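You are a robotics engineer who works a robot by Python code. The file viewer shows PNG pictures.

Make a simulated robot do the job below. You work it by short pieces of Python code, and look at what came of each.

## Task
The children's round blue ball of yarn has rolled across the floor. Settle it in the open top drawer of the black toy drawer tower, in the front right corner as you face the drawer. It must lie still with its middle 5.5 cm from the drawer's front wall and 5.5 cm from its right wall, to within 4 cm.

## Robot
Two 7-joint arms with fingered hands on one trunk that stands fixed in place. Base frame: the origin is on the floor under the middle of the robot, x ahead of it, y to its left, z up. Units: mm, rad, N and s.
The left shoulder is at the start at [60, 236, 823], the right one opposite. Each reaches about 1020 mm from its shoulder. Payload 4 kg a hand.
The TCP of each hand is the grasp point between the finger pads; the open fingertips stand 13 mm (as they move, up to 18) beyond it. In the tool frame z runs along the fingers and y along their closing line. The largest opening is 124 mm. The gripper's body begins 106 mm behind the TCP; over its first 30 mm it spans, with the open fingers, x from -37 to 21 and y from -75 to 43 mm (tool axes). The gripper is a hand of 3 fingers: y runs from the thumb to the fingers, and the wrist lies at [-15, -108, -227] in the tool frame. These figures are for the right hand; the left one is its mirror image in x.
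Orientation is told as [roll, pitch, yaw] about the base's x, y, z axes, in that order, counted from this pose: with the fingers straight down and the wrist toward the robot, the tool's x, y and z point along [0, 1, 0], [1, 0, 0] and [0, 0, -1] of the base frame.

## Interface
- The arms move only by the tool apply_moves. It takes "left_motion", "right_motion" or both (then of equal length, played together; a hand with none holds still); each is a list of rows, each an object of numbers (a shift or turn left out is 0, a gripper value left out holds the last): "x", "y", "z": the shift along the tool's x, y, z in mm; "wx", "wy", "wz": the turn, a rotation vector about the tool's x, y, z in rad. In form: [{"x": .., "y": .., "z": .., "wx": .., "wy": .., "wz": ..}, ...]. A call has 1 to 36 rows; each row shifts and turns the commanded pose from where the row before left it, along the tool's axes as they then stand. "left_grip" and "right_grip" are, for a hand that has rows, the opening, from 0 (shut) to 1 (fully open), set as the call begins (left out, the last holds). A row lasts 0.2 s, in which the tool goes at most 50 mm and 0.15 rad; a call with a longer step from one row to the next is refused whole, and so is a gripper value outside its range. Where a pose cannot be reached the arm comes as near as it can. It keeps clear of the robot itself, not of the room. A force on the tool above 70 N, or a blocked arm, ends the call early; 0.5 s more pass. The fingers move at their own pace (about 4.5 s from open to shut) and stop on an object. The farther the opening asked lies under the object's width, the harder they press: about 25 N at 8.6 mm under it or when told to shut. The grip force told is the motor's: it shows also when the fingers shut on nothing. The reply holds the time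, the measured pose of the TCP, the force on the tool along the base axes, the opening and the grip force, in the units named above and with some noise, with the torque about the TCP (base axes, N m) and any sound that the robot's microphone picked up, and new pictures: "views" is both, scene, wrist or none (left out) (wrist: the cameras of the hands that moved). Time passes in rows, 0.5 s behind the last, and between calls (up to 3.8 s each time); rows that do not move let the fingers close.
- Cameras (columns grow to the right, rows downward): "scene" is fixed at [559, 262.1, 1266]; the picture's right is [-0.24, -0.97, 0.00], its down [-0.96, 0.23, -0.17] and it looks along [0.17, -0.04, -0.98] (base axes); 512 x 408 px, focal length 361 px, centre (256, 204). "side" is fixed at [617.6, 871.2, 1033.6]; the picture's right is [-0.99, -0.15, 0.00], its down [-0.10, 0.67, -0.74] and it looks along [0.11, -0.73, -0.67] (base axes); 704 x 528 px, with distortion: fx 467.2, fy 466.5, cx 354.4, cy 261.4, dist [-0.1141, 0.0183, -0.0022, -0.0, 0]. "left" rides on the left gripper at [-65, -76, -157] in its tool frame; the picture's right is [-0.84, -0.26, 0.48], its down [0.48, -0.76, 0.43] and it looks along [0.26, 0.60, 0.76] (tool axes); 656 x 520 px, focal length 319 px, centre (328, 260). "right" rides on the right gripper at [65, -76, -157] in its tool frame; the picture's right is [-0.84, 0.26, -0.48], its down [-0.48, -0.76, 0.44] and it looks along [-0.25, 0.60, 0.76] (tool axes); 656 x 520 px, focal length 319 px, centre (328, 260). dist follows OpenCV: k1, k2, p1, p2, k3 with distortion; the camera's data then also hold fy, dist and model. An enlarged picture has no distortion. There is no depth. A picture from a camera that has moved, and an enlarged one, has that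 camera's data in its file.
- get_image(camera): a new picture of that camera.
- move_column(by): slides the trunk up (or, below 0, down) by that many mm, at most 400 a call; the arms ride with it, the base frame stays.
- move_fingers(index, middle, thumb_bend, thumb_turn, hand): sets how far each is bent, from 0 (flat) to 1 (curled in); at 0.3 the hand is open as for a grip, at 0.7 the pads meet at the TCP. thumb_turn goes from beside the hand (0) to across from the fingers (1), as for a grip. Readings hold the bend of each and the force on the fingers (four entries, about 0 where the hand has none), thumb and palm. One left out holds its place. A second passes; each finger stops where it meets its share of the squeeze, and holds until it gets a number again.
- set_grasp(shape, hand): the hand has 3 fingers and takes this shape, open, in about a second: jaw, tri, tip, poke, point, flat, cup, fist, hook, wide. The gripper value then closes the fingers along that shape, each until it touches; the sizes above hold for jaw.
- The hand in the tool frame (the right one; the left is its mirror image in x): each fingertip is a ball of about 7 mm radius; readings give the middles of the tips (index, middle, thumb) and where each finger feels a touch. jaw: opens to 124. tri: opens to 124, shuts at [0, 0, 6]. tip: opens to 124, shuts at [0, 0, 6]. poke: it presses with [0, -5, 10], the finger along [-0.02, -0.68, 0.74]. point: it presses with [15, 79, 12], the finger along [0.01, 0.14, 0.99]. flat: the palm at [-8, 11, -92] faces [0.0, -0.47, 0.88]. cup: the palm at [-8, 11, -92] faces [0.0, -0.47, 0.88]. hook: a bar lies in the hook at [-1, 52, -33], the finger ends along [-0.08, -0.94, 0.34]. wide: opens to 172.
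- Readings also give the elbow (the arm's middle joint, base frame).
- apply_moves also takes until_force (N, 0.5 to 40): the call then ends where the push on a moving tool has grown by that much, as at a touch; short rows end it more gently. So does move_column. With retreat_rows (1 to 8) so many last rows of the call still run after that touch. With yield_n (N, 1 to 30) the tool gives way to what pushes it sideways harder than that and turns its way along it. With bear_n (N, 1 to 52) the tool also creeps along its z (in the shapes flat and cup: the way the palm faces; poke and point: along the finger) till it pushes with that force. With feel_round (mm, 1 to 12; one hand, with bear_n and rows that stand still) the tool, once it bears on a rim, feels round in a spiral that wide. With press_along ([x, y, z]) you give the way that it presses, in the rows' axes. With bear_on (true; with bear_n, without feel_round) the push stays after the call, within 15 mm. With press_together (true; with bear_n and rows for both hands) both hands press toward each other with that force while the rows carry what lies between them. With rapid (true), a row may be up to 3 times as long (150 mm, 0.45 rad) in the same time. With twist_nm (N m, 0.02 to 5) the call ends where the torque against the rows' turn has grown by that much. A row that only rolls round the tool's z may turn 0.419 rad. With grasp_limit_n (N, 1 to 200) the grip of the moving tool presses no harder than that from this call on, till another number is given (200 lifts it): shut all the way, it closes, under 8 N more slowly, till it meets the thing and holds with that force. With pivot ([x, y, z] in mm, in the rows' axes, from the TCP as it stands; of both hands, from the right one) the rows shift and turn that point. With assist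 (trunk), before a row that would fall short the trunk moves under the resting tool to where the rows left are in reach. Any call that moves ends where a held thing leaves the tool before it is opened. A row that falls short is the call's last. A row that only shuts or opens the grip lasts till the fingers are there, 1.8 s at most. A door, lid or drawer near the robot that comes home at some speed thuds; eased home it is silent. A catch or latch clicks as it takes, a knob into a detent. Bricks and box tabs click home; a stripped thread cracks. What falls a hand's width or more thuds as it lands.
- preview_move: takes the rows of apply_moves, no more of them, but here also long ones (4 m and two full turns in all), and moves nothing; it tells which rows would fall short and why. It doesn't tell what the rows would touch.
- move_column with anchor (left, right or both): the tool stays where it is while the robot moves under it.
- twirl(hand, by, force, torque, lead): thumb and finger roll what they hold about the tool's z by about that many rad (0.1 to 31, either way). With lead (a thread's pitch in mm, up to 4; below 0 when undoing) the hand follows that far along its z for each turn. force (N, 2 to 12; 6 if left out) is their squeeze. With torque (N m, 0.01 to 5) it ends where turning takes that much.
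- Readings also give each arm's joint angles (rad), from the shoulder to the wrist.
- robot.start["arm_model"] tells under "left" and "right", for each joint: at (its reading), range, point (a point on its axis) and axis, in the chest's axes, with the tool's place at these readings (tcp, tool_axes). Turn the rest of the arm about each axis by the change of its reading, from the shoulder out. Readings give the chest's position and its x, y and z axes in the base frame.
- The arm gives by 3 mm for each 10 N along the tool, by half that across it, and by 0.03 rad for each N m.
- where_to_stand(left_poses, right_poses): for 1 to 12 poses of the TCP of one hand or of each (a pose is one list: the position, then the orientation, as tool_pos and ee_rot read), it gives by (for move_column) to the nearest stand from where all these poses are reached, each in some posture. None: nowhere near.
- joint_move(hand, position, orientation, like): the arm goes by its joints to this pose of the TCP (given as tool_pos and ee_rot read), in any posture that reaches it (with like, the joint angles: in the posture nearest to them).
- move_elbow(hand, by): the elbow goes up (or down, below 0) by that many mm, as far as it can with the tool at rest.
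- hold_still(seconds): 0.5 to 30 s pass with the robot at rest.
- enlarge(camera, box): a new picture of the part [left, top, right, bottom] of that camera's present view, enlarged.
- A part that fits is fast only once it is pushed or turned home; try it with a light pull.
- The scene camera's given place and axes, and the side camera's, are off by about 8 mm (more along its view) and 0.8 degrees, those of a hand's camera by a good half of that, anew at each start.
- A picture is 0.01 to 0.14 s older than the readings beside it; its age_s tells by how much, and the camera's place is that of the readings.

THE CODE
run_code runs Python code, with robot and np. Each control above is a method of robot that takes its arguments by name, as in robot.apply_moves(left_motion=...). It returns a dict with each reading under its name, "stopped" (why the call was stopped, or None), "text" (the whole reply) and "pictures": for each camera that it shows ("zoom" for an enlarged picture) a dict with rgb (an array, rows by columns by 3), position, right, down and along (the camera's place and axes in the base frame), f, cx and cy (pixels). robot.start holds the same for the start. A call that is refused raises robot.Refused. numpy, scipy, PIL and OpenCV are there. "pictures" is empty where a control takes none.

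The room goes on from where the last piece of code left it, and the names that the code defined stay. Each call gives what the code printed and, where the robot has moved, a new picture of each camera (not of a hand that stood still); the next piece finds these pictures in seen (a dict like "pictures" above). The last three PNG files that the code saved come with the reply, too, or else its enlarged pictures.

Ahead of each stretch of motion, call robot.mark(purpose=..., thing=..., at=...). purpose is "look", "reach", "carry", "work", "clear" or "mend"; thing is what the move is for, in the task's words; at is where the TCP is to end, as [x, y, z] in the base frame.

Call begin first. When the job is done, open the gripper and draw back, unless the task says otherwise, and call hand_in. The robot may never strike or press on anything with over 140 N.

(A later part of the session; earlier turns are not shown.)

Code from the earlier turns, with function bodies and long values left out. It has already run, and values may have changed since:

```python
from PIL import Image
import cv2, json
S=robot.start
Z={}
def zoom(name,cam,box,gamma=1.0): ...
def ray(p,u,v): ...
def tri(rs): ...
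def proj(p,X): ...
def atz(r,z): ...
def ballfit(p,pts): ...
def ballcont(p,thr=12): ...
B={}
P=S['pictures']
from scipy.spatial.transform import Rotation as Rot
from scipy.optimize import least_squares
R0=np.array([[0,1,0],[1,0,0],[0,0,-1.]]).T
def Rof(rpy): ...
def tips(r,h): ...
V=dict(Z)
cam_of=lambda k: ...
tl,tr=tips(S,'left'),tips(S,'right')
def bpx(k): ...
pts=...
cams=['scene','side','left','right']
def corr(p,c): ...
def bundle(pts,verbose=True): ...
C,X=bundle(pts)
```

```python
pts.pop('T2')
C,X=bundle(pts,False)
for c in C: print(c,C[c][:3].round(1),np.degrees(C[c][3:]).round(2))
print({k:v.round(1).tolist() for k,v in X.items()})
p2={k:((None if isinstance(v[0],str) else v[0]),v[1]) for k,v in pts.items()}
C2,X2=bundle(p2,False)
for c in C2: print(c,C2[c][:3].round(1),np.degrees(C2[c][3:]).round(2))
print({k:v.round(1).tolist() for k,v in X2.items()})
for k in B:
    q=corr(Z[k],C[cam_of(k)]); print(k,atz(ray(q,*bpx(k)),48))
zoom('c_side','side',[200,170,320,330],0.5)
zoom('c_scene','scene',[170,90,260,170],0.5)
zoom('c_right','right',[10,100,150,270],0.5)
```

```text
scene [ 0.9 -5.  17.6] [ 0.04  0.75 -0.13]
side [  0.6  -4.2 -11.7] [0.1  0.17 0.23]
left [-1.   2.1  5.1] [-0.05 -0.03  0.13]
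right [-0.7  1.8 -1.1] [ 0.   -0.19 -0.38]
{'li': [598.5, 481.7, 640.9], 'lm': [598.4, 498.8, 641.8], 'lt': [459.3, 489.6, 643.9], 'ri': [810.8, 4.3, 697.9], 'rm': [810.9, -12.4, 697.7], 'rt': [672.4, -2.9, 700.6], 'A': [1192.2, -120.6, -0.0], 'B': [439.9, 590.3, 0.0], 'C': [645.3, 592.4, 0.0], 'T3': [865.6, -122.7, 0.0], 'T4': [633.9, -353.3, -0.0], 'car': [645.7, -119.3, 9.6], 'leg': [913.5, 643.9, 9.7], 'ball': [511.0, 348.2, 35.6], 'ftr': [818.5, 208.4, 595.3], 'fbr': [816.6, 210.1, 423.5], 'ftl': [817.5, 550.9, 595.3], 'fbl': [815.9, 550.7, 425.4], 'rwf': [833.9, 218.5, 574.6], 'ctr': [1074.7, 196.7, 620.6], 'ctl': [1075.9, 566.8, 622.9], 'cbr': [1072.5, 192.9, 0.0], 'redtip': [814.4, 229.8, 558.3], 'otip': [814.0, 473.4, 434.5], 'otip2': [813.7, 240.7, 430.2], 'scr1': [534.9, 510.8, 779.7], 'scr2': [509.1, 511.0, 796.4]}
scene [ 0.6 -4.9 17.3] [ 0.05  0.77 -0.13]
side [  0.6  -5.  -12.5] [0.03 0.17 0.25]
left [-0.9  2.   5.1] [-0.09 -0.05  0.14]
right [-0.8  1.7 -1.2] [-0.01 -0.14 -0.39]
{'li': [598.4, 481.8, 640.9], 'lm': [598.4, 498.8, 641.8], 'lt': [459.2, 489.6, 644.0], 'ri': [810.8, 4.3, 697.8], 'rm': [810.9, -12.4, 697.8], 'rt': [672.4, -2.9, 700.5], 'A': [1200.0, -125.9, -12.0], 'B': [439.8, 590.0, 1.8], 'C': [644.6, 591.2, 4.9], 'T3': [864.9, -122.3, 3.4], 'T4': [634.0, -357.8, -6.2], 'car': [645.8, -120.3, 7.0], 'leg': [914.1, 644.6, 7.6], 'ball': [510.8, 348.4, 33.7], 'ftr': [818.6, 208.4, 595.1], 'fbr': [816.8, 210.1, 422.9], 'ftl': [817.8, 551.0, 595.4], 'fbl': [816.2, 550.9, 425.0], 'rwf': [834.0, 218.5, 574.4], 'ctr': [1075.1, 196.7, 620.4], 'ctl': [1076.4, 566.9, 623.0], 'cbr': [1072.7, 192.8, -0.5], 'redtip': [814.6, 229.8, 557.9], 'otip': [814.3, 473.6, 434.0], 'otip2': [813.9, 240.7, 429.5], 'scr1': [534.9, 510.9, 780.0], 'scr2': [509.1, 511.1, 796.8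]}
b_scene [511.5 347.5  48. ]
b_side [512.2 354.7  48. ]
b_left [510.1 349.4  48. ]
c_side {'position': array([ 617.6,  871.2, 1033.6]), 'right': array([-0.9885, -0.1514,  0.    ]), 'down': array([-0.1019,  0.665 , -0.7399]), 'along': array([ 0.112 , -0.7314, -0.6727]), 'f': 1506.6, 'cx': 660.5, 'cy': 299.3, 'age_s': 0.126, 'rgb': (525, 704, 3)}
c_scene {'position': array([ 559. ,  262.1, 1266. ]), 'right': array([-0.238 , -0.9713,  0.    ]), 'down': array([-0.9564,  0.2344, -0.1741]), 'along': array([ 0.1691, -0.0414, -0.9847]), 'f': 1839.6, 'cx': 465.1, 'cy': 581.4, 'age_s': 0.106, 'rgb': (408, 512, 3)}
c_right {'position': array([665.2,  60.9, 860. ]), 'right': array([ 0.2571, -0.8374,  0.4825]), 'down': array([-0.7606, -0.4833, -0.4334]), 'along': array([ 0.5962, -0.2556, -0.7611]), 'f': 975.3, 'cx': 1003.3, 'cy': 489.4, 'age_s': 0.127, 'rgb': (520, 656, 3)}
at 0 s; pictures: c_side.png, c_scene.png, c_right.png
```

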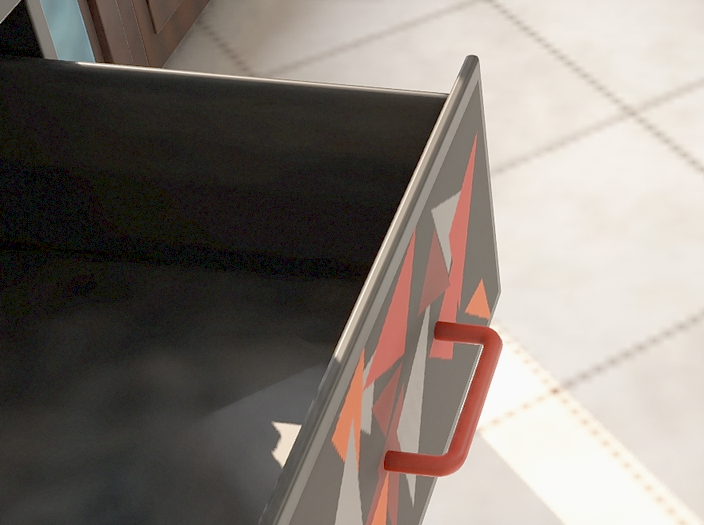

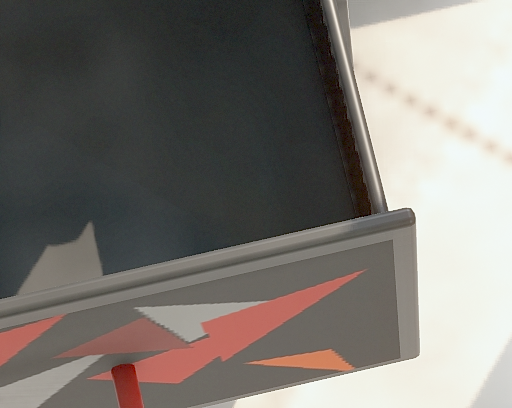

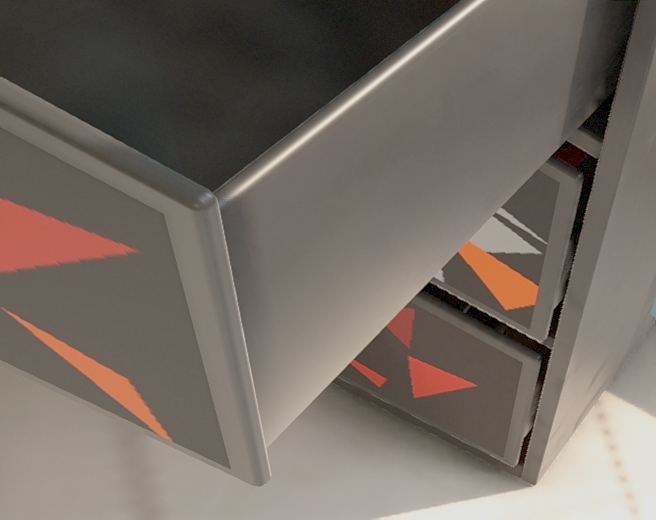

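```python
def atp(r,ax,val):
    o,d=r;return (o+d*(val-o[ax])/d[ax]).round(1)
qs,qd,qr=corr(Z['c_scene'],C['scene']),corr(Z['c_side'],C['side']),corr(Z['c_right'],C['right'])
print('rw inner',atp(ray(qs,372,212),2,573),atp(ray(qs,319,0),2,573),'outer',atp(ray(qs,387,210),2,573))
print('fw inner',atp(ray(qs,300,230),2,594),atp(ray(qs,0,299),2,594))
print('floor',atp(ray(qd,200,263),1,222),atp(ray(qd,20,248),1,222))
print('side wall bottom',atp(ray(qr,267,447),1,215),'top front',atp(ray(qr,220,205),1,215))
cur=S
def T(r,h='left'): return np.array(r[h+'_tool_pos'],float),Rof(r[h+'_ee_rot'])
def rows_from(p0,Rm0,poses):
    rows=[];p,Rm=p0,Rm0
    for q,Rq in poses:
        d=Rm.T@(q-p);w=Rot.from_matrix(Rm.T@Rq).as_rotvec()
        rows.append(dict(zip(['x','y','z','wx','wy','wz'],map(float,np.r_[d,w]))))
        p,Rm=q,Rq
    return rows
for yaw in [0,0.4,0.785]:
  for pitch in [0,0.1,0.2,0.3]:
    try:
        r=robot.where_to_stand(left_poses=[[511,349,45,0,pitch,yaw],[885,282,487,0,pitch,yaw],[885,282,680,0,pitch,yaw]])
        print(yaw,pitch,r['text'])
    except Exception as e: print(yaw,pitch,e)
```

```text
rw inner [830.6 222.5 573. ] [921.4 222.6 573. ] outer [830.1 216.7 573. ]
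fw inner [821.8 251.5 594. ] [821.5 365.5 594. ]
floor [1001.   222.   437.2] [1119.6  222.   434.7]
side wall bottom [828.8 215.  431.4] top front [829.3 215.  577.9]
0 0 by: 0.0
0 0.1 by: None
0 0.2 by: None
0 0.3 by: None
0.4 0 by: 0.0
0.4 0.1 by: None
0.4 0.2 by: None
0.4 0.3 by: None
0.785 0 by: None
0.785 0.1 by: None
0.785 0.2 by: None
0.785 0.3 by: None
at 0 s; pictures: scene, side
```

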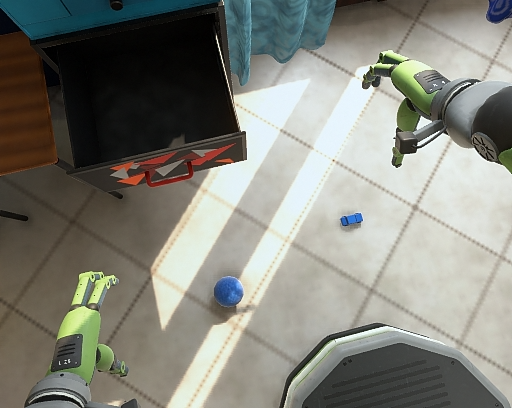

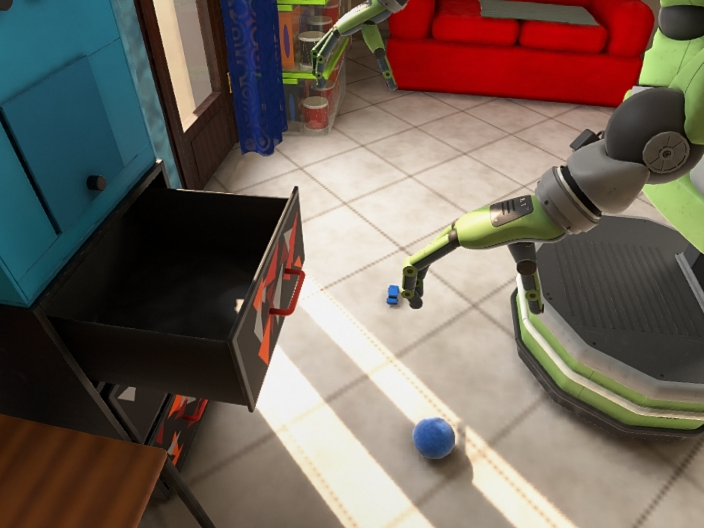

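```python
def wts(pose,h='left'):
    r=robot.where_to_stand(**{h+'_poses':pose}); return r.get('by')
for yaw in [-0.9,-0.785,-0.6,0.4,0.5,0.6,0.7,0.785]:
    print(yaw,[(pitch,wts([[884,282,485,0,pitch,yaw]]),wts([[884,282,670,0,pitch,yaw]])) for pitch in [-0.1,0,0.1]])
print('right')
for yaw in [0.5,0.785]:
    print(yaw,[(pitch,wts([[884,282,485,0,pitch,yaw]],'right')) for pitch in [-0.3,-0.1,0]])
print('pick',[(yaw,wts([[511,349,42,0,0,yaw]])) for yaw in [-0.8,-0.4,0,0.4,0.8]])
p0,Rm0=T(S)
for yaw in [-0.785,0.6,0.785]:
    Rq=Rof([0,0,yaw])
    r=robot.preview_move(left_motion=rows_from(p0,Rm0,[(np.array([511,349,200.]),Rof([0,0,0])),(np.array([511,349,42.]),Rof([0,0,0])),(np.array([650,320,680.]),Rq),(np.array([884,282,680.]),Rq),(np.array([884,282,485.]),Rq)]))
    print(yaw,r['text'])
```

```text
-0.9 [(-0.1, None, None), (0, None, None), (0.1, None, None)]
-0.785 [(-0.1, None, None), (0, None, None), (0.1, None, None)]
-0.6 [(-0.1, None, None), (0, None, None), (0.1, None, None)]
0.4 [(-0.1, -100.0, 0.0), (0, -100.0, 0.0), (0.1, None, None)]
0.5 [(-0.1, -100.0, 0.0), (0, -100.0, 0.0), (0.1, None, None)]
0.6 [(-0.1, -100.0, 0.0), (0, -100.0, 0.0), (0.1, None, None)]
0.7 [(-0.1, -100.0, 0.0), (0, -100.0, 100.0), (0.1, None, None)]
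0.785 [(-0.1, -100.0, 0.0), (0, None, None), (0.1, None, None)]
right
0.5 [(-0.3, None), (-0.1, None), (0, None)]
0.785 [(-0.3, None), (-0.1, None), (0, None)]
pick [(-0.8, -100.0), (-0.4, -100.0), (0, -100.0), (0.4, -100.0), (0.8, -100.0)]
-0.785 left hand would fall short: row 5 (row 5: the arm is stretched; short by 13.0 mm and 0.0 rad; the last pose is in reach with the trunk moved by -50.0 mm; with assist the robot looks for a place from which the rows are in reach)
left fingertips at the last pose, as now bent (base frame): [[926.0, 227.0, 481.0], [938.0, 239.0, 481.0], [834.0, 330.0, 484.0]]
0.6 every row is in reach
left fingertips at the last pose, as now bent (base frame): [[945.0, 314.0, 482.0], [935.0, 328.0, 482.0], [826.0, 243.0, 484.0]]
0.785 every row is in reach
left fingertips at the last pose, as now bent (base frame): [[938.0, 325.0, 482.0], [926.0, 337.0, 482.0], [834.0, 233.0, 484.0]]
at 0 s; pictures: scene, side
```

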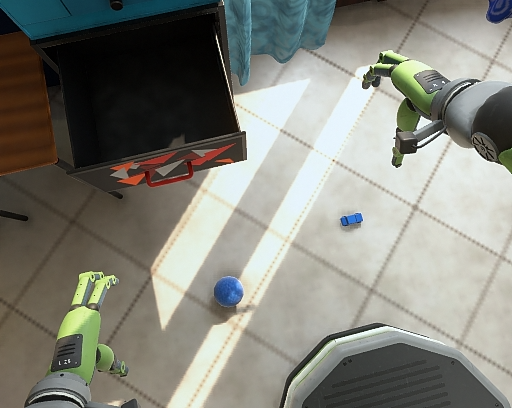

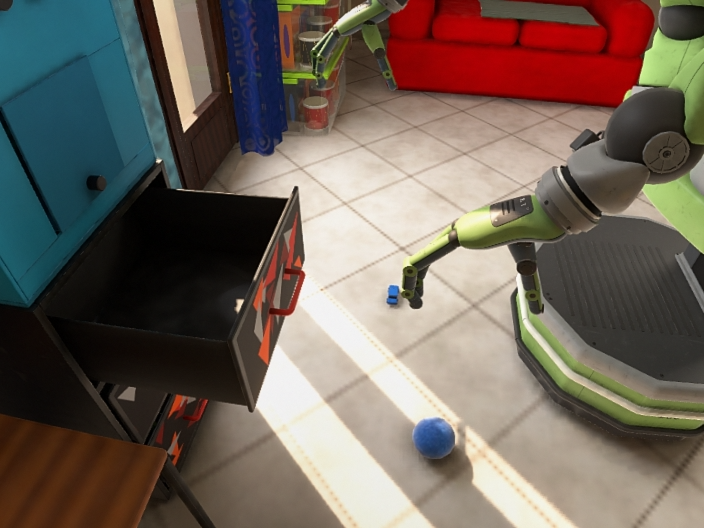

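```python
zoom('w_side','side',[490,90,704,270])
zoom('w2_scene','scene',[385,50,512,180])
zoom('w3_side','side',[335,0,425,60])
def overlay(name,h,circ,ptsT=[]):
    q=corr(Z[name],C[cam_of(name)]); im=Z[name]['rgb'].copy()
    p,Rm=T(S,h); sg=1 if h=='left' else -1
    W=np.array([15*sg,-108,-227.]);ax=np.array([0,.604,.797]);e1=np.array([1.,0,0]);e2=np.cross(ax,e1)
    cols=[(255,0,0),(0,0,255),(255,255,0),(255,0,255),(0,255,255)]
    for (s,r),col in zip(circ,cols):
        for t in np.linspace(0,2*np.pi,80):
            u=proj(q,p+Rm@(W+s*ax+r*(np.cos(t)*e1+np.sin(t)*e2)))
            cv2.circle(im,tuple(int(round(a)) for a in u),1,col,-1)
    for pt in ptsT:
        u=proj(q,p+Rm@(np.array(pt)*[sg,1,1])); cv2.circle(im,tuple(int(round(a)) for a in u),3,(255,255,255),-1)
    Image.fromarray(im).save(name+'.png')
circ=[(100,29),(92,32),(75,33),(0,45)]
overlay('w_side','left',circ);overlay('w2_scene','right',circ,[[-65,-76,-157]]);overlay('w3_side','right',circ)
```

```text
w_side {'position': array([ 617.6,  871.2, 1033.6]), 'right': array([-0.9885, -0.1514,  0.    ]), 'down': array([-0.1019,  0.665 , -0.7399]), 'along': array([ 0.112 , -0.7314, -0.6727]), 'f': 1253.9, 'cx': -341.5, 'cy': 498.0, 'age_s': 0.126, 'rgb': (525, 704, 3)}
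w2_scene {'position': array([ 559. ,  262.1, 1266. ]), 'right': array([-0.238 , -0.9713,  0.    ]), 'down': array([-0.9564,  0.2344, -0.1741]), 'along': array([ 0.1691, -0.0414, -0.9847]), 'f': 1132.1, 'cx': -291.4, 'cy': 483.3, 'age_s': 0.106, 'rgb': (408, 512, 3)}
w3_side {'position': array([ 617.6,  871.2, 1033.6]), 'right': array([-0.9885, -0.1514,  0.    ]), 'down': array([-0.1019,  0.665 , -0.7399]), 'along': array([ 0.112 , -0.7314, -0.6727]), 'f': 3525.3, 'cx': 151.4, 'cy': 2061.6, 'age_s': 0.126, 'rgb': (525, 704, 3)}
at 0 s; pictures: w_side.png, w2_scene.png, w3_side.png
```

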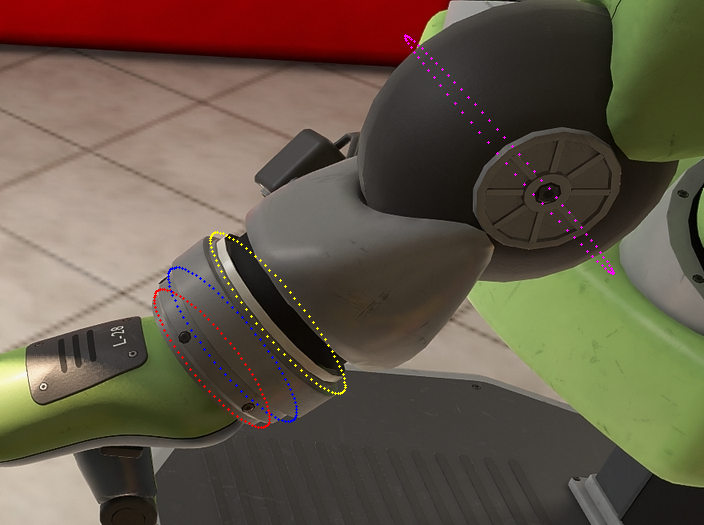

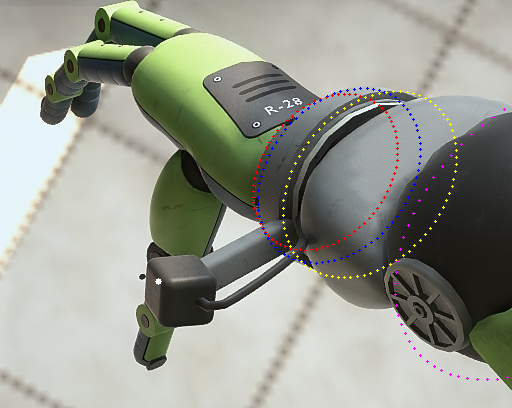

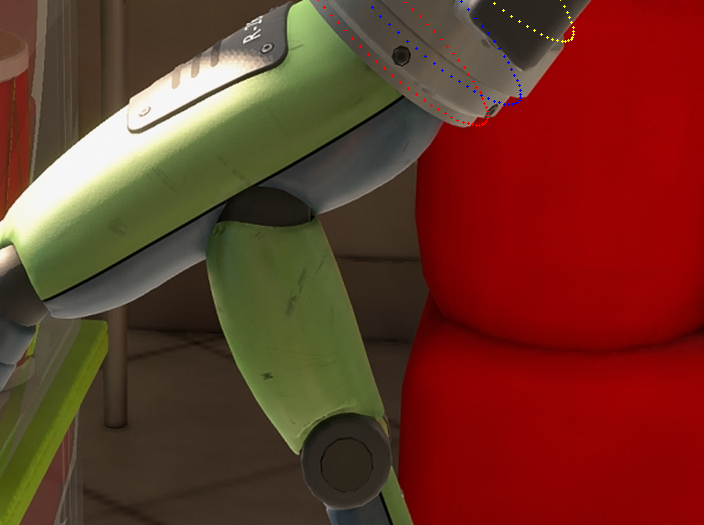

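```python
from scipy.special import comb
def bez(cp,n=400):
    cp=np.array(cp,float);k=len(cp)-1;t=np.linspace(0,1,n)[:,None]
    return sum(comb(k,i)*t**i*(1-t)**(k-i)*cp[i] for i in range(k+1))
def sample(path,n,ramp=0.3):
    s=np.r_[0,np.cumsum(np.linalg.norm(np.diff(path,axis=0),axis=1))]
    t=(np.arange(n)+.5)/n
    v=np.sin(np.pi/2*np.clip(np.minimum(t,1-t)/ramp,0,1))
    u=np.cumsum(v)/v.sum()
    return np.array([np.interp(u*s[-1],s,path[:,i]) for i in range(3)]).T,u
def brief(r):
    print('stopped',r['stopped'])
    for k in ['clock','left_tool_pos','left_ee_rot','left_wrist_force','left_torque','left_gripper_width','left_grasp_force','left_finger forces','left_fingertips','left_joint angles','left_elbow','chest position']:
        print(' ',k,r.get(k))
p0,Rm0=T(S)
pre=np.array([511,349,170.])
Pp,u=sample(bez([p0,[520,400,520],[511,349,380],pre]),15)
poses=[(q,Rof([0,0,0.3*a])) for q,a in zip(Pp,u)]
rows=rows_from(p0,Rm0,poses)
print(max(np.linalg.norm([r['x'],r['y'],r['z']]) for r in rows))
pv=robot.preview_move(left_motion=rows+[{'z':42}]*3);print(pv['text'])
if 'every row is in reach' in pv['text']:
    robot.mark(purpose='reach',thing='blue ball of yarn',at=[511,349,46])
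    cur=robot.apply_moves(left_motion=rows,left_grip=1.0);brief(cur)
    cmd=poses[-1]
```

```text
43.04578753054463
every row is in reach
left fingertips at the last pose, as now bent (base frame): [[579.0, 363.0, 40.0], [574.0, 379.0, 40.0], [445.0, 330.0, 43.0]]
stopped None
  clock 4.8
  left_tool_pos [511.7, 349.1, 170.6]
  left_ee_rot [0.0, -0.002, 0.299]
  left_wrist_force [-0.1, -0.1, 0.2]
  left_torque [-0.03, -0.01, 0.02]
  left_gripper_width 123.9
  left_grasp_force 0.0
  left_finger forces [0.0, 0.1, 0.0, 0.1, 0.1, 0.0]
  left_fingertips [[-8.0, 69.0, 6.0], [8.7, 69.5, 4.6], [0.5, -68.9, 2.4]]
  left_joint angles [0.278, 1.506, -0.33, 1.749, 0.019, -0.864, -0.003]
  left_elbow [443.4, 346.0, 770.1]
  chest position [1.3, 0.1, 822.9]
at 5 s; pictures: scene, left, side
```

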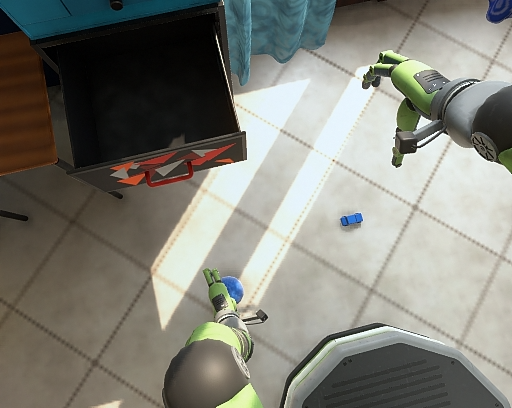

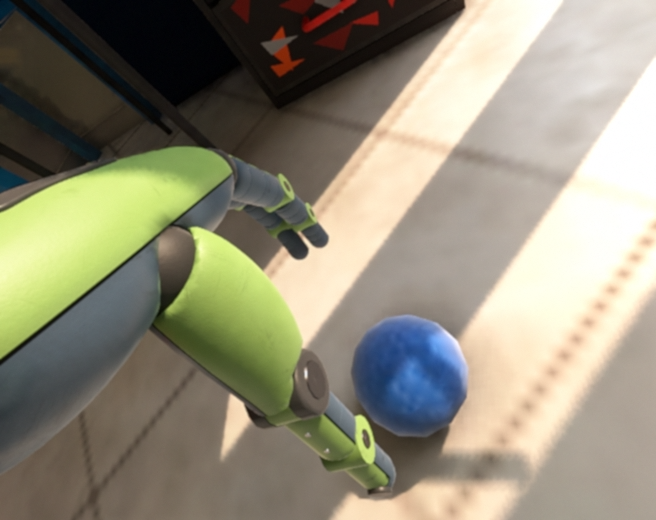

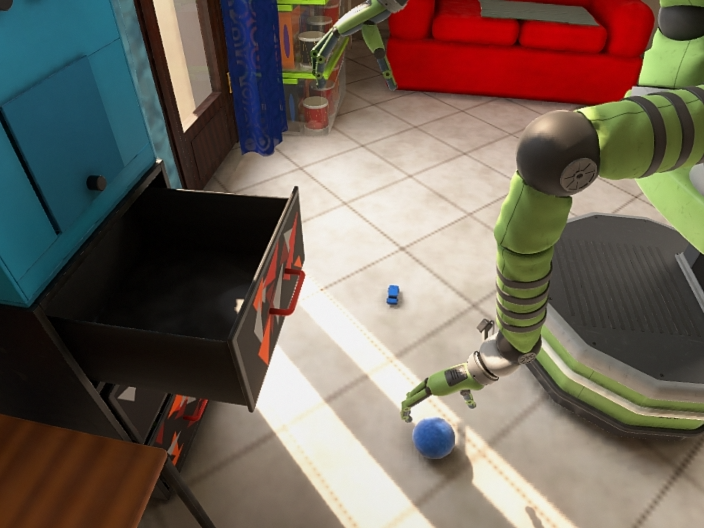

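```python
zoom('b2_left','left',[330,300,490,455])
zoom('b2_side','side',[385,355,495,470])
zoom('b2_scene','scene',[190,255,270,335])
B['b2_left']=ballfit(Z['b2_left'],ballcont(Z['b2_left'],3))
RR={k:ray(corr(Z[k],C[cam_of(k)]),*bpx(k)) for k in B}
c,e=tri(list(RR.values()));print(c,e)
for k in B: print(k,np.linalg.norm(c-RR[k][0])*np.sin(B[k][1]))
for z in [40,44,48]:
    x=atz(RR['b2_left'],z);print(x,np.linalg.norm(x-RR['b2_left'][0])*np.sin(B['b2_left'][1]))
for k in ['b2_side','b2_scene']:
    print(k,[proj(corr(Z[k],C[cam_of(k)]),t).round(0) for t in tips(cur,'left')])
```

```text
b2_left {'position': array([457.4, 264.9, 329. ]), 'right': array([ 0.0029, -0.8767, -0.4811]), 'down': array([-0.8667,  0.2378, -0.4385]), 'along': array([ 0.4989,  0.4182, -0.7591]), 'f': 1069.7, 'cx': 52.9, 'cy': -134.2, 'age_s': 0.119, 'rgb': (520, 656, 3)}
b2_side {'position': array([ 617.6,  871.2, 1033.6]), 'right': array([-0.9885, -0.1514,  0.    ]), 'down': array([-0.1019,  0.665 , -0.7399]), 'along': array([ 0.112 , -0.7314, -0.6727]), 'f': 1998.6, 'cx': -25.9, 'cy': -403.9, 'age_s': 0.131, 'rgb': (525, 704, 3)}
b2_scene {'position': array([ 559. ,  262.1, 1266. ]), 'right': array([-0.238 , -0.9713,  0.    ]), 'down': array([-0.9564,  0.2344, -0.1741]), 'along': array([ 0.1691, -0.0414, -0.9847]), 'f': 1839.6, 'cx': 388.6, 'cy': -260.1, 'age_s': 0.112, 'rgb': (408, 512, 3)}
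[511.3 348.2  36.1] [0.4, 0.5, 0.3, 1.2]
b_scene 48.769184283095704
b_side 47.35696877384765
b_left 48.324882923888325
b2_left 48.660964704375594
[511.7 346.7  40. ] 48.01722754014164
[510.9 345.6  44. ] 47.34110058451289
[510.2 344.5  48. ] 46.667830237436704
b2_side [array([206., 246.]), array([214., 276.]), array([488., 218.])]
b2_scene [array([186.,  86.]), array([160., 101.]), array([294., 307.])]
at 5 s; pictures: b2_left.png, b2_side.png, b2_scene.png
```

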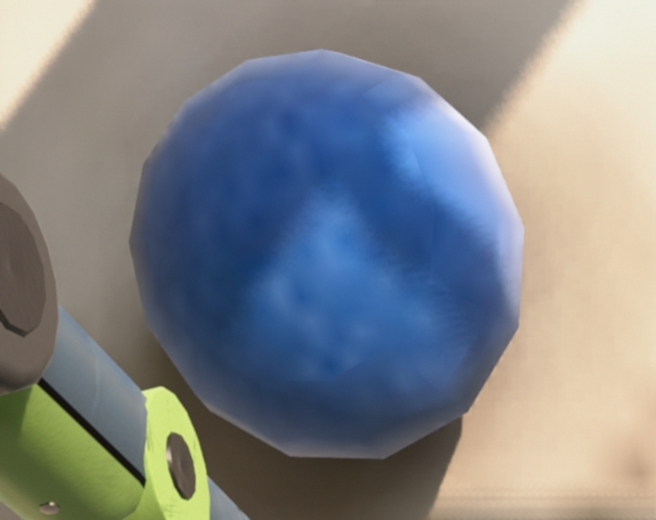

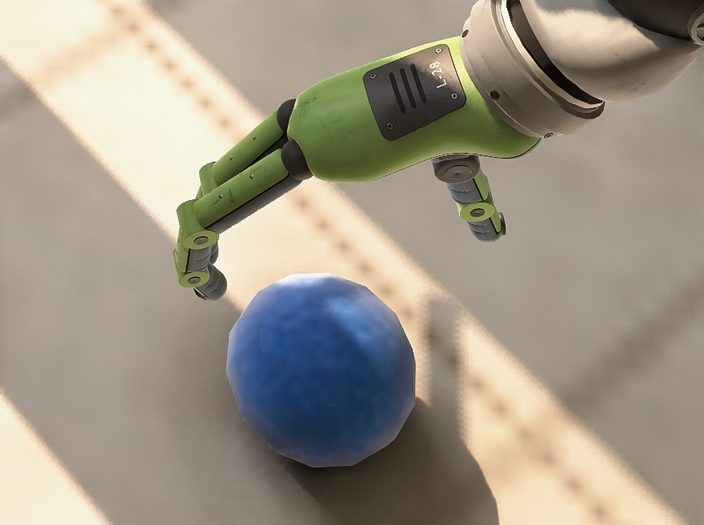

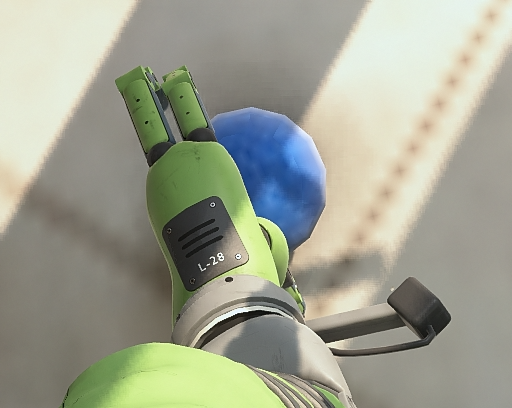

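```python
g=np.array([510.5,346,41.])
Pp,u=sample(bez([cmd[0],g]),7,0.4)
poses=[(q,cmd[1]) for q in Pp]
robot.mark(purpose='reach',thing='blue ball of yarn',at=g.tolist())
cur=robot.apply_moves(left_motion=rows_from(*cmd,poses),views='wrist');brief(cur)
Image.fromarray(cur['pictures']['left']['rgb']).save('before_close.png')
if cur['stopped'] is None:
    cmd=poses[-1]
    cur=robot.apply_moves(left_motion=[{}],left_grip=0.0,grasp_limit_n=12);brief(cur)
    print(cur['text'])
```

```text
stopped None
  clock 6.7
  left_tool_pos [508.9, 346.7, 41.3]
  left_ee_rot [0.0, -0.001, 0.299]
  left_wrist_force [0.5, -0.5, 0.1]
  left_torque [0.0, 0.01, -0.02]
  left_gripper_width 123.9
  left_grasp_force 0.1
  left_finger forces [0.0, 0.0, 0.0, 0.0, 0.0, 0.0]
  left_fingertips [[-8.0, 69.0, 6.0], [8.7, 69.5, 4.6], [0.5, -68.9, 2.4]]
  left_joint angles [0.377, 1.826, -0.346, 1.319, 0.026, -0.766, 0.0]
  left_elbow [404.3, 329.3, 641.0]
  chest position [1.2, 0.1, 823.3]
stopped None
  clock 8.8
  left_tool_pos [509.7, 345.8, 43.1]
  left_ee_rot [-0.001, 0.002, 0.3]
  left_wrist_force [-1.6, -0.7, 3.1]
  left_torque [-0.01, 0.05, 0.0]
  left_gripper_width 92.9
  left_grasp_force 11.9
  left_finger forces [5.9, 6.0, 0.0, 0.0, 15.2, 0.0]
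  left_fingertips [[-7.4, 52.4, 6.0], [8.8, 51.4, 5.5], [0.7, -55.3, 4.9]]
  left_joint angles [0.377, 1.822, -0.346, 1.323, 0.026, -0.763, 0.0]
  left_elbow [402.6, 331.0, 644.5]
  chest position [1.1, 0.0, 823.4]
clock: 8.8
left_tool_pos: [509.7, 345.8, 43.1]
left_ee_rot: [-0.001, 0.002, 0.3]
left_wrist_force: [-1.6, -0.7, 3.1]
left_mean force: [-0.23, -0.04, 0.69]
left_torque: [-0.01, 0.05, 0.0]
left_gripper_width: 92.9
left_grasp_force: 11.9
left_shape: jaw
left_bend: [0.4, 0.42, 0.4, 0.99]
left_finger forces: [5.9, 6.0, 0.0, 0.0, 15.2, 0.0]
left_fingertips: [[-7.4, 52.4, 6.0], [8.8, 51.4, 5.5], [0.7, -55.3, 4.9]]
left_touch: [[-6.0, 49.4, 3.0], [7.9, 46.9, 3.3], [-0.3, -35.3, -18.1]]
left_joint angles: [0.377, 1.822, -0.346, 1.323, 0.026, -0.763, 0.0]
left_elbow: [402.6, 331.0, 644.5]
right_tool_pos: [742.0, -3.7, 702.9]
right_ee_rot: [-0.002, 0.002, 0.0]
right_wrist_force: [0.3, 0.5, 0.1]
right_mean force: [0.03, 0.1, -0.24]
right_torque: [0.01, 0.02, 0.0]
right_gripper_width: 123.6
right_grasp_force: 0.1
right_shape: jaw
right_bend: [0.3, 0.3, 0.3, 0.98]
right_finger forces: [0.1, 0.0, 0.1, 0.0, 0.0, 0.0]
right_fingertips: [[7.8, 68.7, 5.5], [-8.7, 68.6, 5.4], [0.5, -68.8, 2.1]]
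right_joint angles: [-0.846, 0.948, -0.724, 1.482, 0.01, 0.374, 0.386]
right_elbow: [306.8, -84.0, 1101.5]
left joints allow a turn about the tool's z of: [2.094, -2.094]
trunk travel left (down, up): [-186.0, 404.0]
chest position: [1.1, 0.0, 823.4]
chest axes: [[1.0, 0.0, -0.0023], [0.0, 1.0, -0.0009], [0.0023, 0.0009, 1.0]]
at 9 s; pictures: scene, left, side, before_close.png
```

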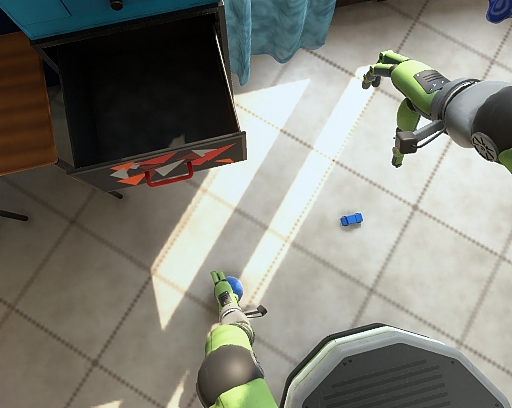

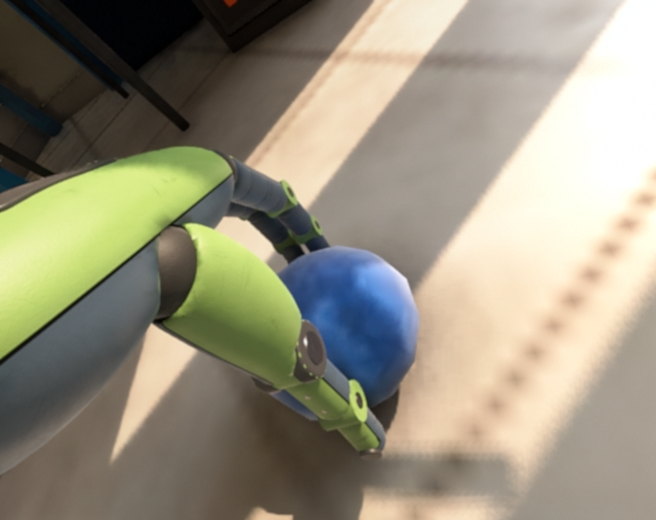

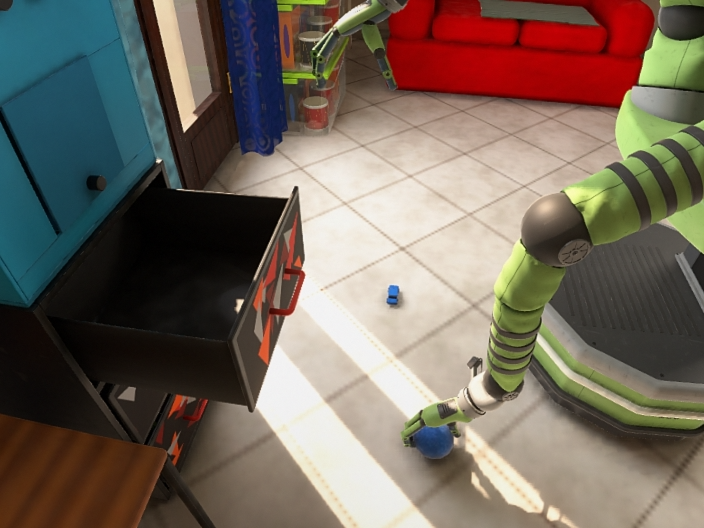

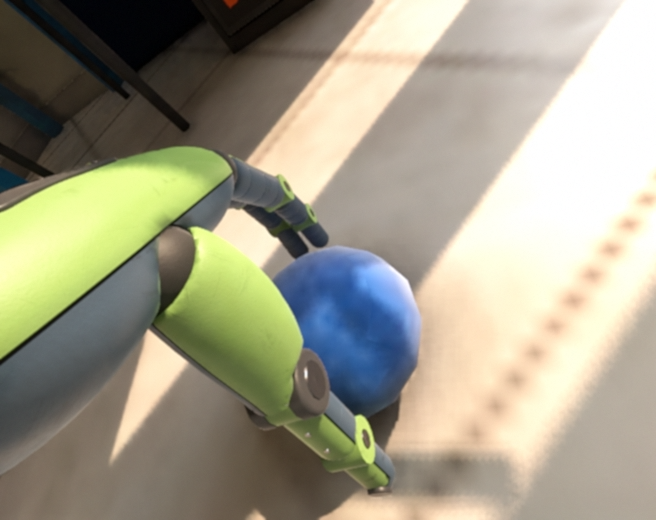

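```python
YAW=0.785
over=np.array([886,286,675.])
lift=cmd[0]+[0,0,70]
P1,_=sample(bez([cmd[0],lift]),4,0.4)
poses1=[(q,cmd[1]) for q in P1]
path=bez([lift,[512,346,500],[560,335,760],[740,305,725],over])
P2,u=sample(path,24,0.25)
poses2=[(q,Rof([0,0,0.3+(YAW-0.3)*a])) for q,a in zip(P2,u)]
print(P2.round(0).tolist(),np.linalg.norm(np.diff(P2,axis=0),axis=1).max())
down=[(np.array([884,284,z]),poses2[-1][1]) for z in [635,595,555,515,475]]
pv=robot.preview_move(left_motion=rows_from(*cmd,poses1+poses2+down));print(pv['text'])
if 'every row is in reach' in pv['text']:
    robot.mark(purpose='carry',thing='blue ball of yarn',at=[883,282,481])
    cur=robot.apply_moves(left_motion=rows_from(*cmd,poses1));brief(cur);print(cur.get('left_touch'))
    cmd=poses1[-1]
    if cur['stopped'] is None and cur['left_gripper_width']>90.5 and min(cur['left_finger forces'][:2])>3:
        cur=robot.apply_moves(left_motion=rows_from(*cmd,poses2));brief(cur);print(cur.get('left_touch'))
        cmd=poses2[-1]
```

```text
[[511.0, 346.0, 117.0], [511.0, 346.0, 133.0], [511.0, 346.0, 159.0], [512.0, 346.0, 194.0], [513.0, 346.0, 234.0], [515.0, 345.0, 276.0], [518.0, 345.0, 319.0], [522.0, 344.0, 362.0], [528.0, 343.0, 405.0], [535.0, 341.0, 448.0], [544.0, 340.0, 490.0], [555.0, 338.0, 532.0], [570.0, 335.0, 572.0], [590.0, 331.0, 611.0], [615.0, 327.0, 645.0], [646.0, 322.0, 674.0], [684.0, 316.0, 694.0], [726.0, 309.0, 703.0], [768.0, 303.0, 703.0], [807.0, 297.0, 697.0], [840.0, 292.0, 689.0], [865.0, 289.0, 682.0], [881.0, 287.0, 677.0], [886.0, 286.0, 675.0]] 43.20004825646376
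every row is in reach
left fingertips at the last pose, as now bent (base frame): [[926.0, 315.0, 470.0], [913.0, 326.0, 471.0], [843.0, 245.0, 471.0]]
stopped None
  clock 10.1
  left_tool_pos [509.5, 346.7, 113.4]
  left_ee_rot [0.001, -0.005, 0.299]
  left_wrist_force [0.0, 0.3, 1.1]
  left_torque [0.0, -0.01, 0.02]
  left_gripper_width 71.5
  left_grasp_force 0.1
  left_finger forces [0.1, 0.0, 0.0, 0.0, 0.1, 0.0]
  left_fingertips [[-7.7, 42.8, 5.0], [8.8, 41.9, 4.7], [-1.0, -40.1, 7.3]]
  left_joint angles [0.314, 1.648, -0.335, 1.58, 0.024, -0.841, 0.003]
  left_elbow [427.7, 337.3, 712.0]
  chest position [1.3, 0.1, 823.3]
None
at 10 s; pictures: scene, left, side
```

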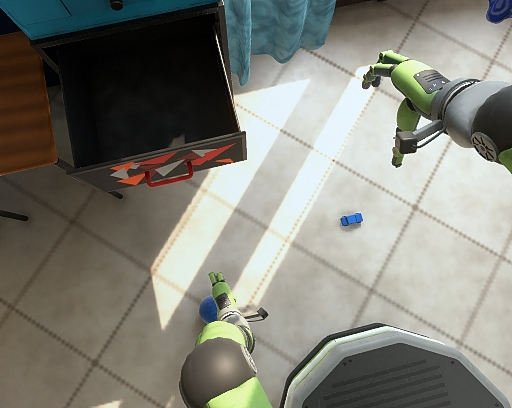

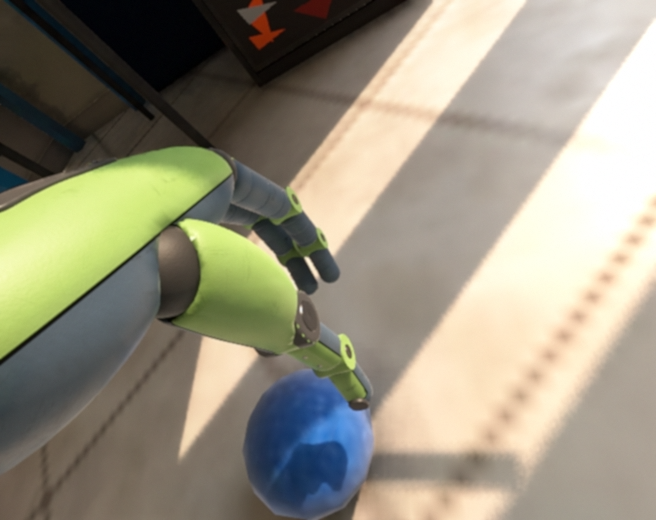

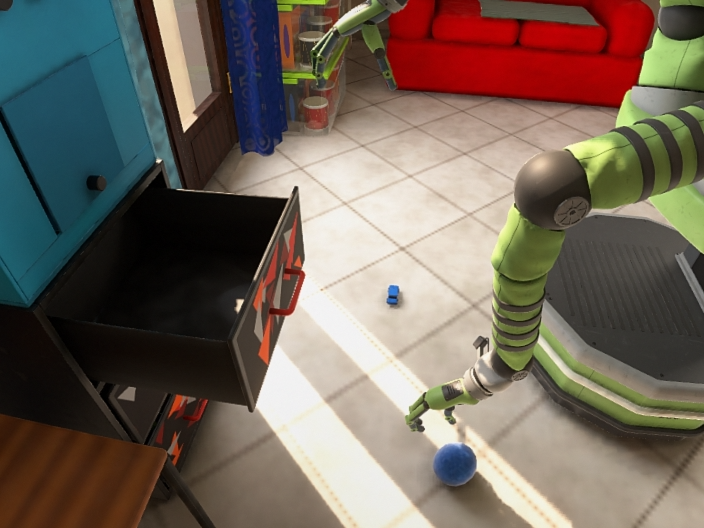

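```python
print(cur['text'])
for i in range(3):
    r=robot.enlarge(camera='side',box=[380,380,560,525]);p=r['pictures']['zoom']
    (o,d),a=ballfit(p,ballcont(p,3));uv=proj(p,o+1000*d)
    print(r.get('clock'),r.get('left_gripper_width'),atz(ray(corr(p,C['side']),*uv),36))
Image.fromarray(p['rgb']).save('n_side.png')
def totool(Xw,r,h):
    p,Rm=T(r,h);return (Rm.T@(Xw-p)).round(1)
cq=lambda k:corr(Z[k],C[cam_of(k)])
for n,ob in {'thumbMCP':{'hr_side':(482,274),'hr_right':(346,318)},'thumbIP':{'hr_side':(523,387),'hr_right':(277,401),'hr_scene':(240,339)},
 'idxPIP':{'hr_side':(171,305),'hr_scene':(167,89),'hr_right':(386,53)},'idxDIP':{'hr_side':(161,393),'hr_scene':(146,111),'hr_right':(351,91)},'idxMCP':{'hr_side':(257,158),'hr_scene':(238,90)},'midPIP':{'hr_side':(139,273),'hr_scene':(198,49)},'thumbbase':{'hr_side':(426,117),'hr_right':(545,175)}}.items():
    x,e=tri([ray(cq(k),*uv) for k,uv in ob.items()]);print(n,totool(x,S,'right'),e)
```

```text
clock: 10.1
left_tool_pos: [509.5, 346.7, 113.4]
left_ee_rot: [0.001, -0.005, 0.299]
left_wrist_force: [0.0, 0.3, 1.1]
left_torque: [0.0, -0.01, 0.02]
left_gripper_width: 71.5
left_grasp_force: 0.1
left_shape: jaw
left_bend: [0.47, 0.48, 0.47, 0.99]
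left_finger forces: [0.1, 0.0, 0.0, 0.0, 0.1, 0.0]
left_fingertips: [[-7.7, 42.8, 5.0], [8.8, 41.9, 4.7], [-1.0, -40.1, 7.3]]
left_joint angles: [0.314, 1.648, -0.335, 1.58, 0.024, -0.841, 0.003]
left_elbow: [427.7, 337.3, 712.0]
right_tool_pos: [742.0, -3.7, 702.9]
right_ee_rot: [-0.002, 0.002, 0.0]
right_wrist_force: [0.3, 0.0, 0.3]
right_torque: [0.02, -0.03, 0.0]
right_gripper_width: 123.6
right_grasp_force: 0.2
right_shape: jaw
right_bend: [0.3, 0.3, 0.3, 0.98]
right_finger forces: [0.0, 0.1, 0.0, 0.0, 0.0, 0.0]
right_fingertips: [[7.8, 68.7, 5.5], [-8.7, 68.6, 5.4], [0.5, -68.8, 2.1]]
right_joint angles: [-0.846, 0.948, -0.724, 1.482, 0.01, 0.374, 0.386]
right_elbow: [306.8, -84.0, 1101.5]
left joints allow a turn about the tool's z of: [4.712, -5.76]
trunk travel left (down, up): [-186.0, 404.0]
chest position: [1.3, 0.1, 823.3]
chest axes: [[1.0, 0.0, -0.0025], [0.0, 1.0, -0.0009], [0.0025, 0.0009, 1.0]]
None None [422.6 433.2  36. ]
None None [422.5 433.2  36. ]
None None [422.6 433.2  36. ]
thumbMCP [ 16.8 -43.8 -64.5] [0.5, 0.5]
thumbIP [ 10.6 -58.6 -24.6] [1.1, 1.0, 0.2]
idxPIP [ 19.   65.3 -49.7] [0.1, 0.5, 0.5]
idxDIP [ 17.2  71.2 -17.8] [0.2, 0.4, 0.5]
idxMCP [ 11.2  34.6 -96.9] [0.1, 0.1]
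midPIP [ -0.6  80.6 -53.6] [0.2, 0.2]
thumbbase [  10.   -22.9 -111.9] [0.5, 0.5]
at 12 s; pictures: n_side.png
```

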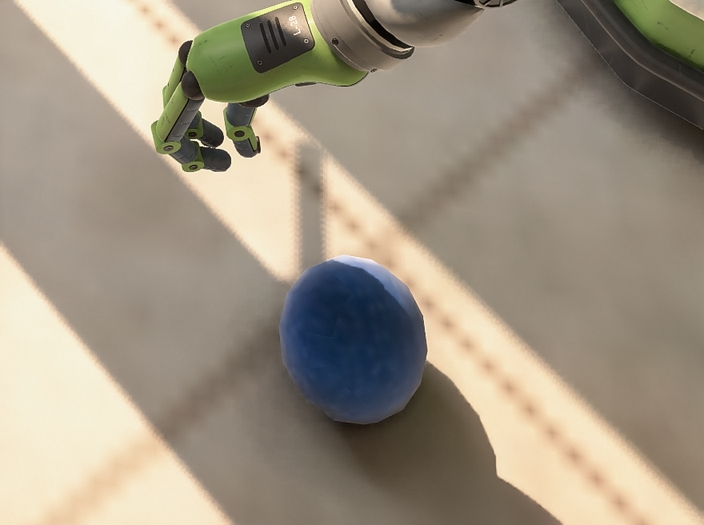

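```python
zoom('n_side','side',[420,425,520,525])
zoom('n_scene','scene',[160,275,240,355])
zoom('n_left','left',[130,140,420,520])
for k in ['n_side']:
    B[k]=ballfit(Z[k],ballcont(Z[k],3));print(atz(ray(cq(k),*bpx(k)),36))
def ellres(c,ax,Rm,q,cont):
    D=np.array([ray(q,u,v)[1] for u,v in cont]);M=np.diag(1/np.array(ax))@Rm.T
    o=M@(q['position']-c);d=D@M.T;d/=np.linalg.norm(d,axis=1)[:,None]
    return (np.linalg.norm(np.cross(o,d),axis=1)-1)*47
ks=['b_scene','b_side','b_left','b2_left']
conts={k:ballcont(Z[k],3)[::8] for k in ks}
def f(x):
    out=[]
    for i,k in enumerate(ks):
        sh=x[9+3*i:12+3*i]
        out+=list(ellres(x[:3]+sh,x[3:6],Rot.from_rotvec(x[6:9]).as_matrix(),cq(k),conts[k]))+list(sh*(3 if k=='b2_left' else 1))
    return np.r_[out,x[6:8]*50]
s=least_squares(f,np.r_[511,347,42,48,47,44,0,0,0.3,np.zeros(12)]);print(s.x.round(2),np.sqrt(np.mean(s.fun**2)))
```

```text
n_side {'position': array([ 617.6,  871.2, 1033.6]), 'right': array([-0.9885, -0.1514,  0.    ]), 'down': array([-0.1019,  0.665 , -0.7399]), 'along': array([ 0.112 , -0.7314, -0.6727]), 'f': 2171.4, 'cx': -210.6, 'cy': -776.6, 'age_s': 0.114, 'rgb': (525, 704, 3)}
n_scene {'position': array([ 559. ,  262.1, 1266. ]), 'right': array([-0.238 , -0.9713,  0.    ]), 'down': array([-0.9564,  0.2344, -0.1741]), 'along': array([ 0.1691, -0.0414, -0.9847]), 'f': 1839.6, 'cx': 541.6, 'cy': -362.1, 'age_s': 0.128, 'rgb': (408, 512, 3)}
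n_left {'position': array([454.4, 260. , 270.4]), 'right': array([ 0.0033, -0.8752, -0.4837]), 'down': array([-0.8674,  0.2382, -0.4369]), 'along': array([ 0.4977,  0.421 , -0.7584]), 'f': 436.3, 'cx': 400.5, 'cy': 164.2, 'age_s': 0.102, 'rgb': (520, 656, 3)}
[422.5 433.1  36. ]
[ 5.1181e+02  3.4759e+02  4.0150e+01  4.8620e+01  4.8230e+01  3.9250e+01
  3.0000e-02 -1.0000e-02 -1.0000e-02 -6.8000e-01  3.9000e-01  4.8000e-01
 -6.3000e-01  1.9200e+00 -1.4100e+00 -8.6000e-01  7.3000e-01 -1.1100e+00
  2.4000e-01 -3.4000e-01  2.3000e-01] 0.47919149044040416
at 12 s; pictures: n_side.png, n_scene.png, n_left.png
```

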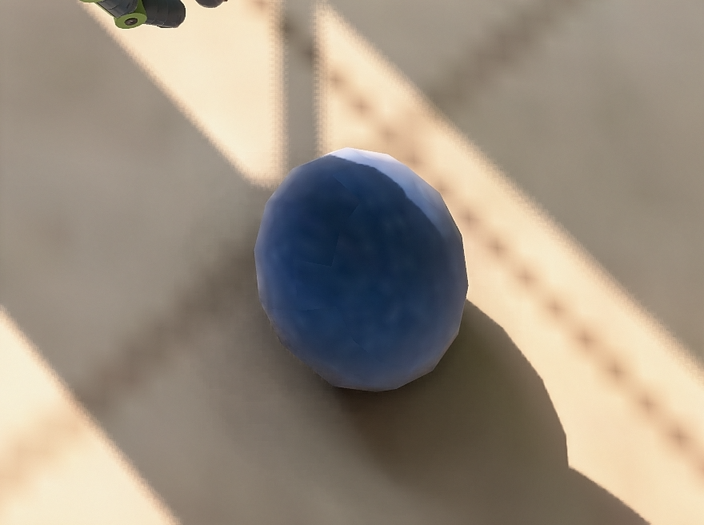

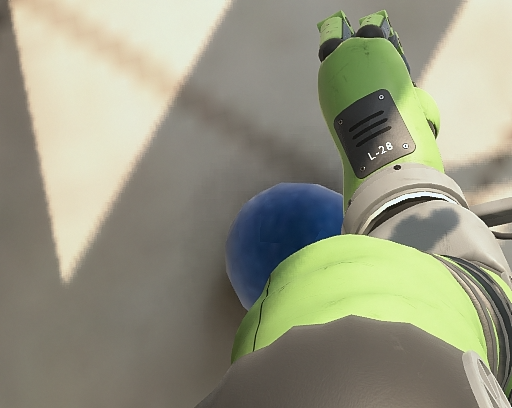

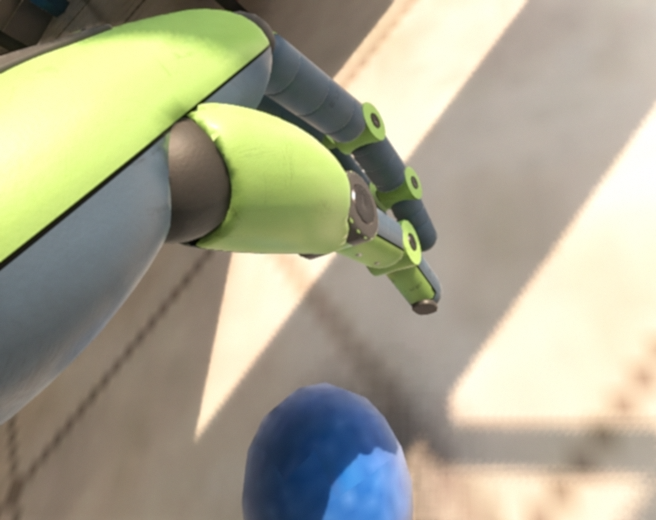

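```python
np.set_printoptions(suppress=True)
def hullcont(p,thr,keep):
    c=ballcont(p,thr)[::6];return np.array([q for q in c if keep(*q)])
cn={'n_side':np.array([(346,148),(382,154),(418,175),(441,198),(462,235),(468,287),(457,333),(433,371),(410,386),(372,391),(335,385),(300,361),(277,337),(261,302),(255,258),(266,205),(291,174),(327,155)],float),
 'n_scene':np.array([(342,194),(318,184),(281,183),(247,200),(227,237),(226,274),(241,305)],float),
 'n_left':hullcont(Z['n_left'],3,lambda u,v:v<515)}
def f2(x):
    out=[];th,ph=x[3:5]
    Rm=Rot.from_euler('yz',[th,ph]).as_matrix()
    for i,k in enumerate(cn):
        sh=x[5+3*i:8+3*i]
        out+=list(ellres(x[:3]+sh,[48.8,48.8,39.6],Rm,cq(k),cn[k])*(1 if k=='n_left' else 2))+list(sh*(1.5 if k=='n_left' else .5))
    return np.r_[out]
for th,ph in [(0.1,0),(0.7,0),(0.7,1.5),(0.7,3),(0.7,4.5),(1.5,0.7),(1.5,2.3)]:
    s=least_squares(f2,np.r_[423,433,42,th,ph,np.zeros(9)]);print(s.x[:3].round(1),Rot.from_euler('yz',s.x[3:5]).as_matrix()[:,2].round(2),np.sqrt(np.mean(s.fun**2)).round(2))
# where the ball sat in the first grip
r=robot.get_image(camera='left');print(r['text'])
```

```text
[422.  434.5  38. ] [-0.35  0.39  0.85] 0.62
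[422.  434.5  38. ] [-0.35  0.39  0.85] 0.62
[422.  434.5  38. ] [-0.35  0.39  0.85] 0.62
[422.  434.5  38. ] [-0.35  0.39  0.85] 0.62
[422.  434.5  38. ] [-0.35  0.39  0.85] 0.62
[422.  434.5  38. ] [-0.35  0.39  0.85] 0.62
[422.  434.5  38. ] [-0.35  0.39  0.85] 0.62
taken
at 12 s; pictures: none, as the robot has not moved
```

```python
qL=corr(P['left'],C['left'])
pS,RS=T(S)
def px2tool(u,v,x):
    o,d=ray(qL,u,v);return atp((RS.T@(o-pS),RS.T@d),0,x)
for b,pp in {0.3:[(315,379),(366,439),(285,187),(310,213)],0.4:[(314,344),(358,400),(289,193),(316,226)],0.47:[(309,318),(347,351),(293,199),(322,237)]}.items():
    print(b,[px2tool(*uv,x).tolist() for uv,x in zip(pp,[-16.8,-10.6,-19,-17.2])])
im=np.array(Image.open('before_close.png'));q=dict(qL);q['rgb']=im
ct=np.array([c for c in ballcont(q,25) if c[0]>372 or (c[1]<275 and c[0]>335) or (c[0]<292 and 258<c[1]<274)])
s=least_squares(lambda x:ellres(pS+RS@x,[48.5,48.5,39.4],RS,q,ct),[0,0,0.],loss='soft_l1');print('ball in tool before close',s.x.round(1),len(ct))
```

```text
0.3 [[-16.8, -43.7, -67.1], [-10.6, -58.0, -26.7], [-19.0, 59.2, -54.2], [-17.2, 64.5, -24.5]]
0.4 [[-16.8, -31.0, -62.0], [-10.6, -43.3, -22.8], [-19.0, 57.0, -51.3], [-17.2, 55.3, -21.6]]
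0.47 [[-16.8, -20.5, -60.7], [-10.6, -20.5, -17.8], [-19.0, 54.7, -48.4], [-17.2, 48.9, -17.7]]
ball in tool before close [ 3.2  7.5 10.2] 210
at 12 s; pictures: none, as the robot has not moved
```

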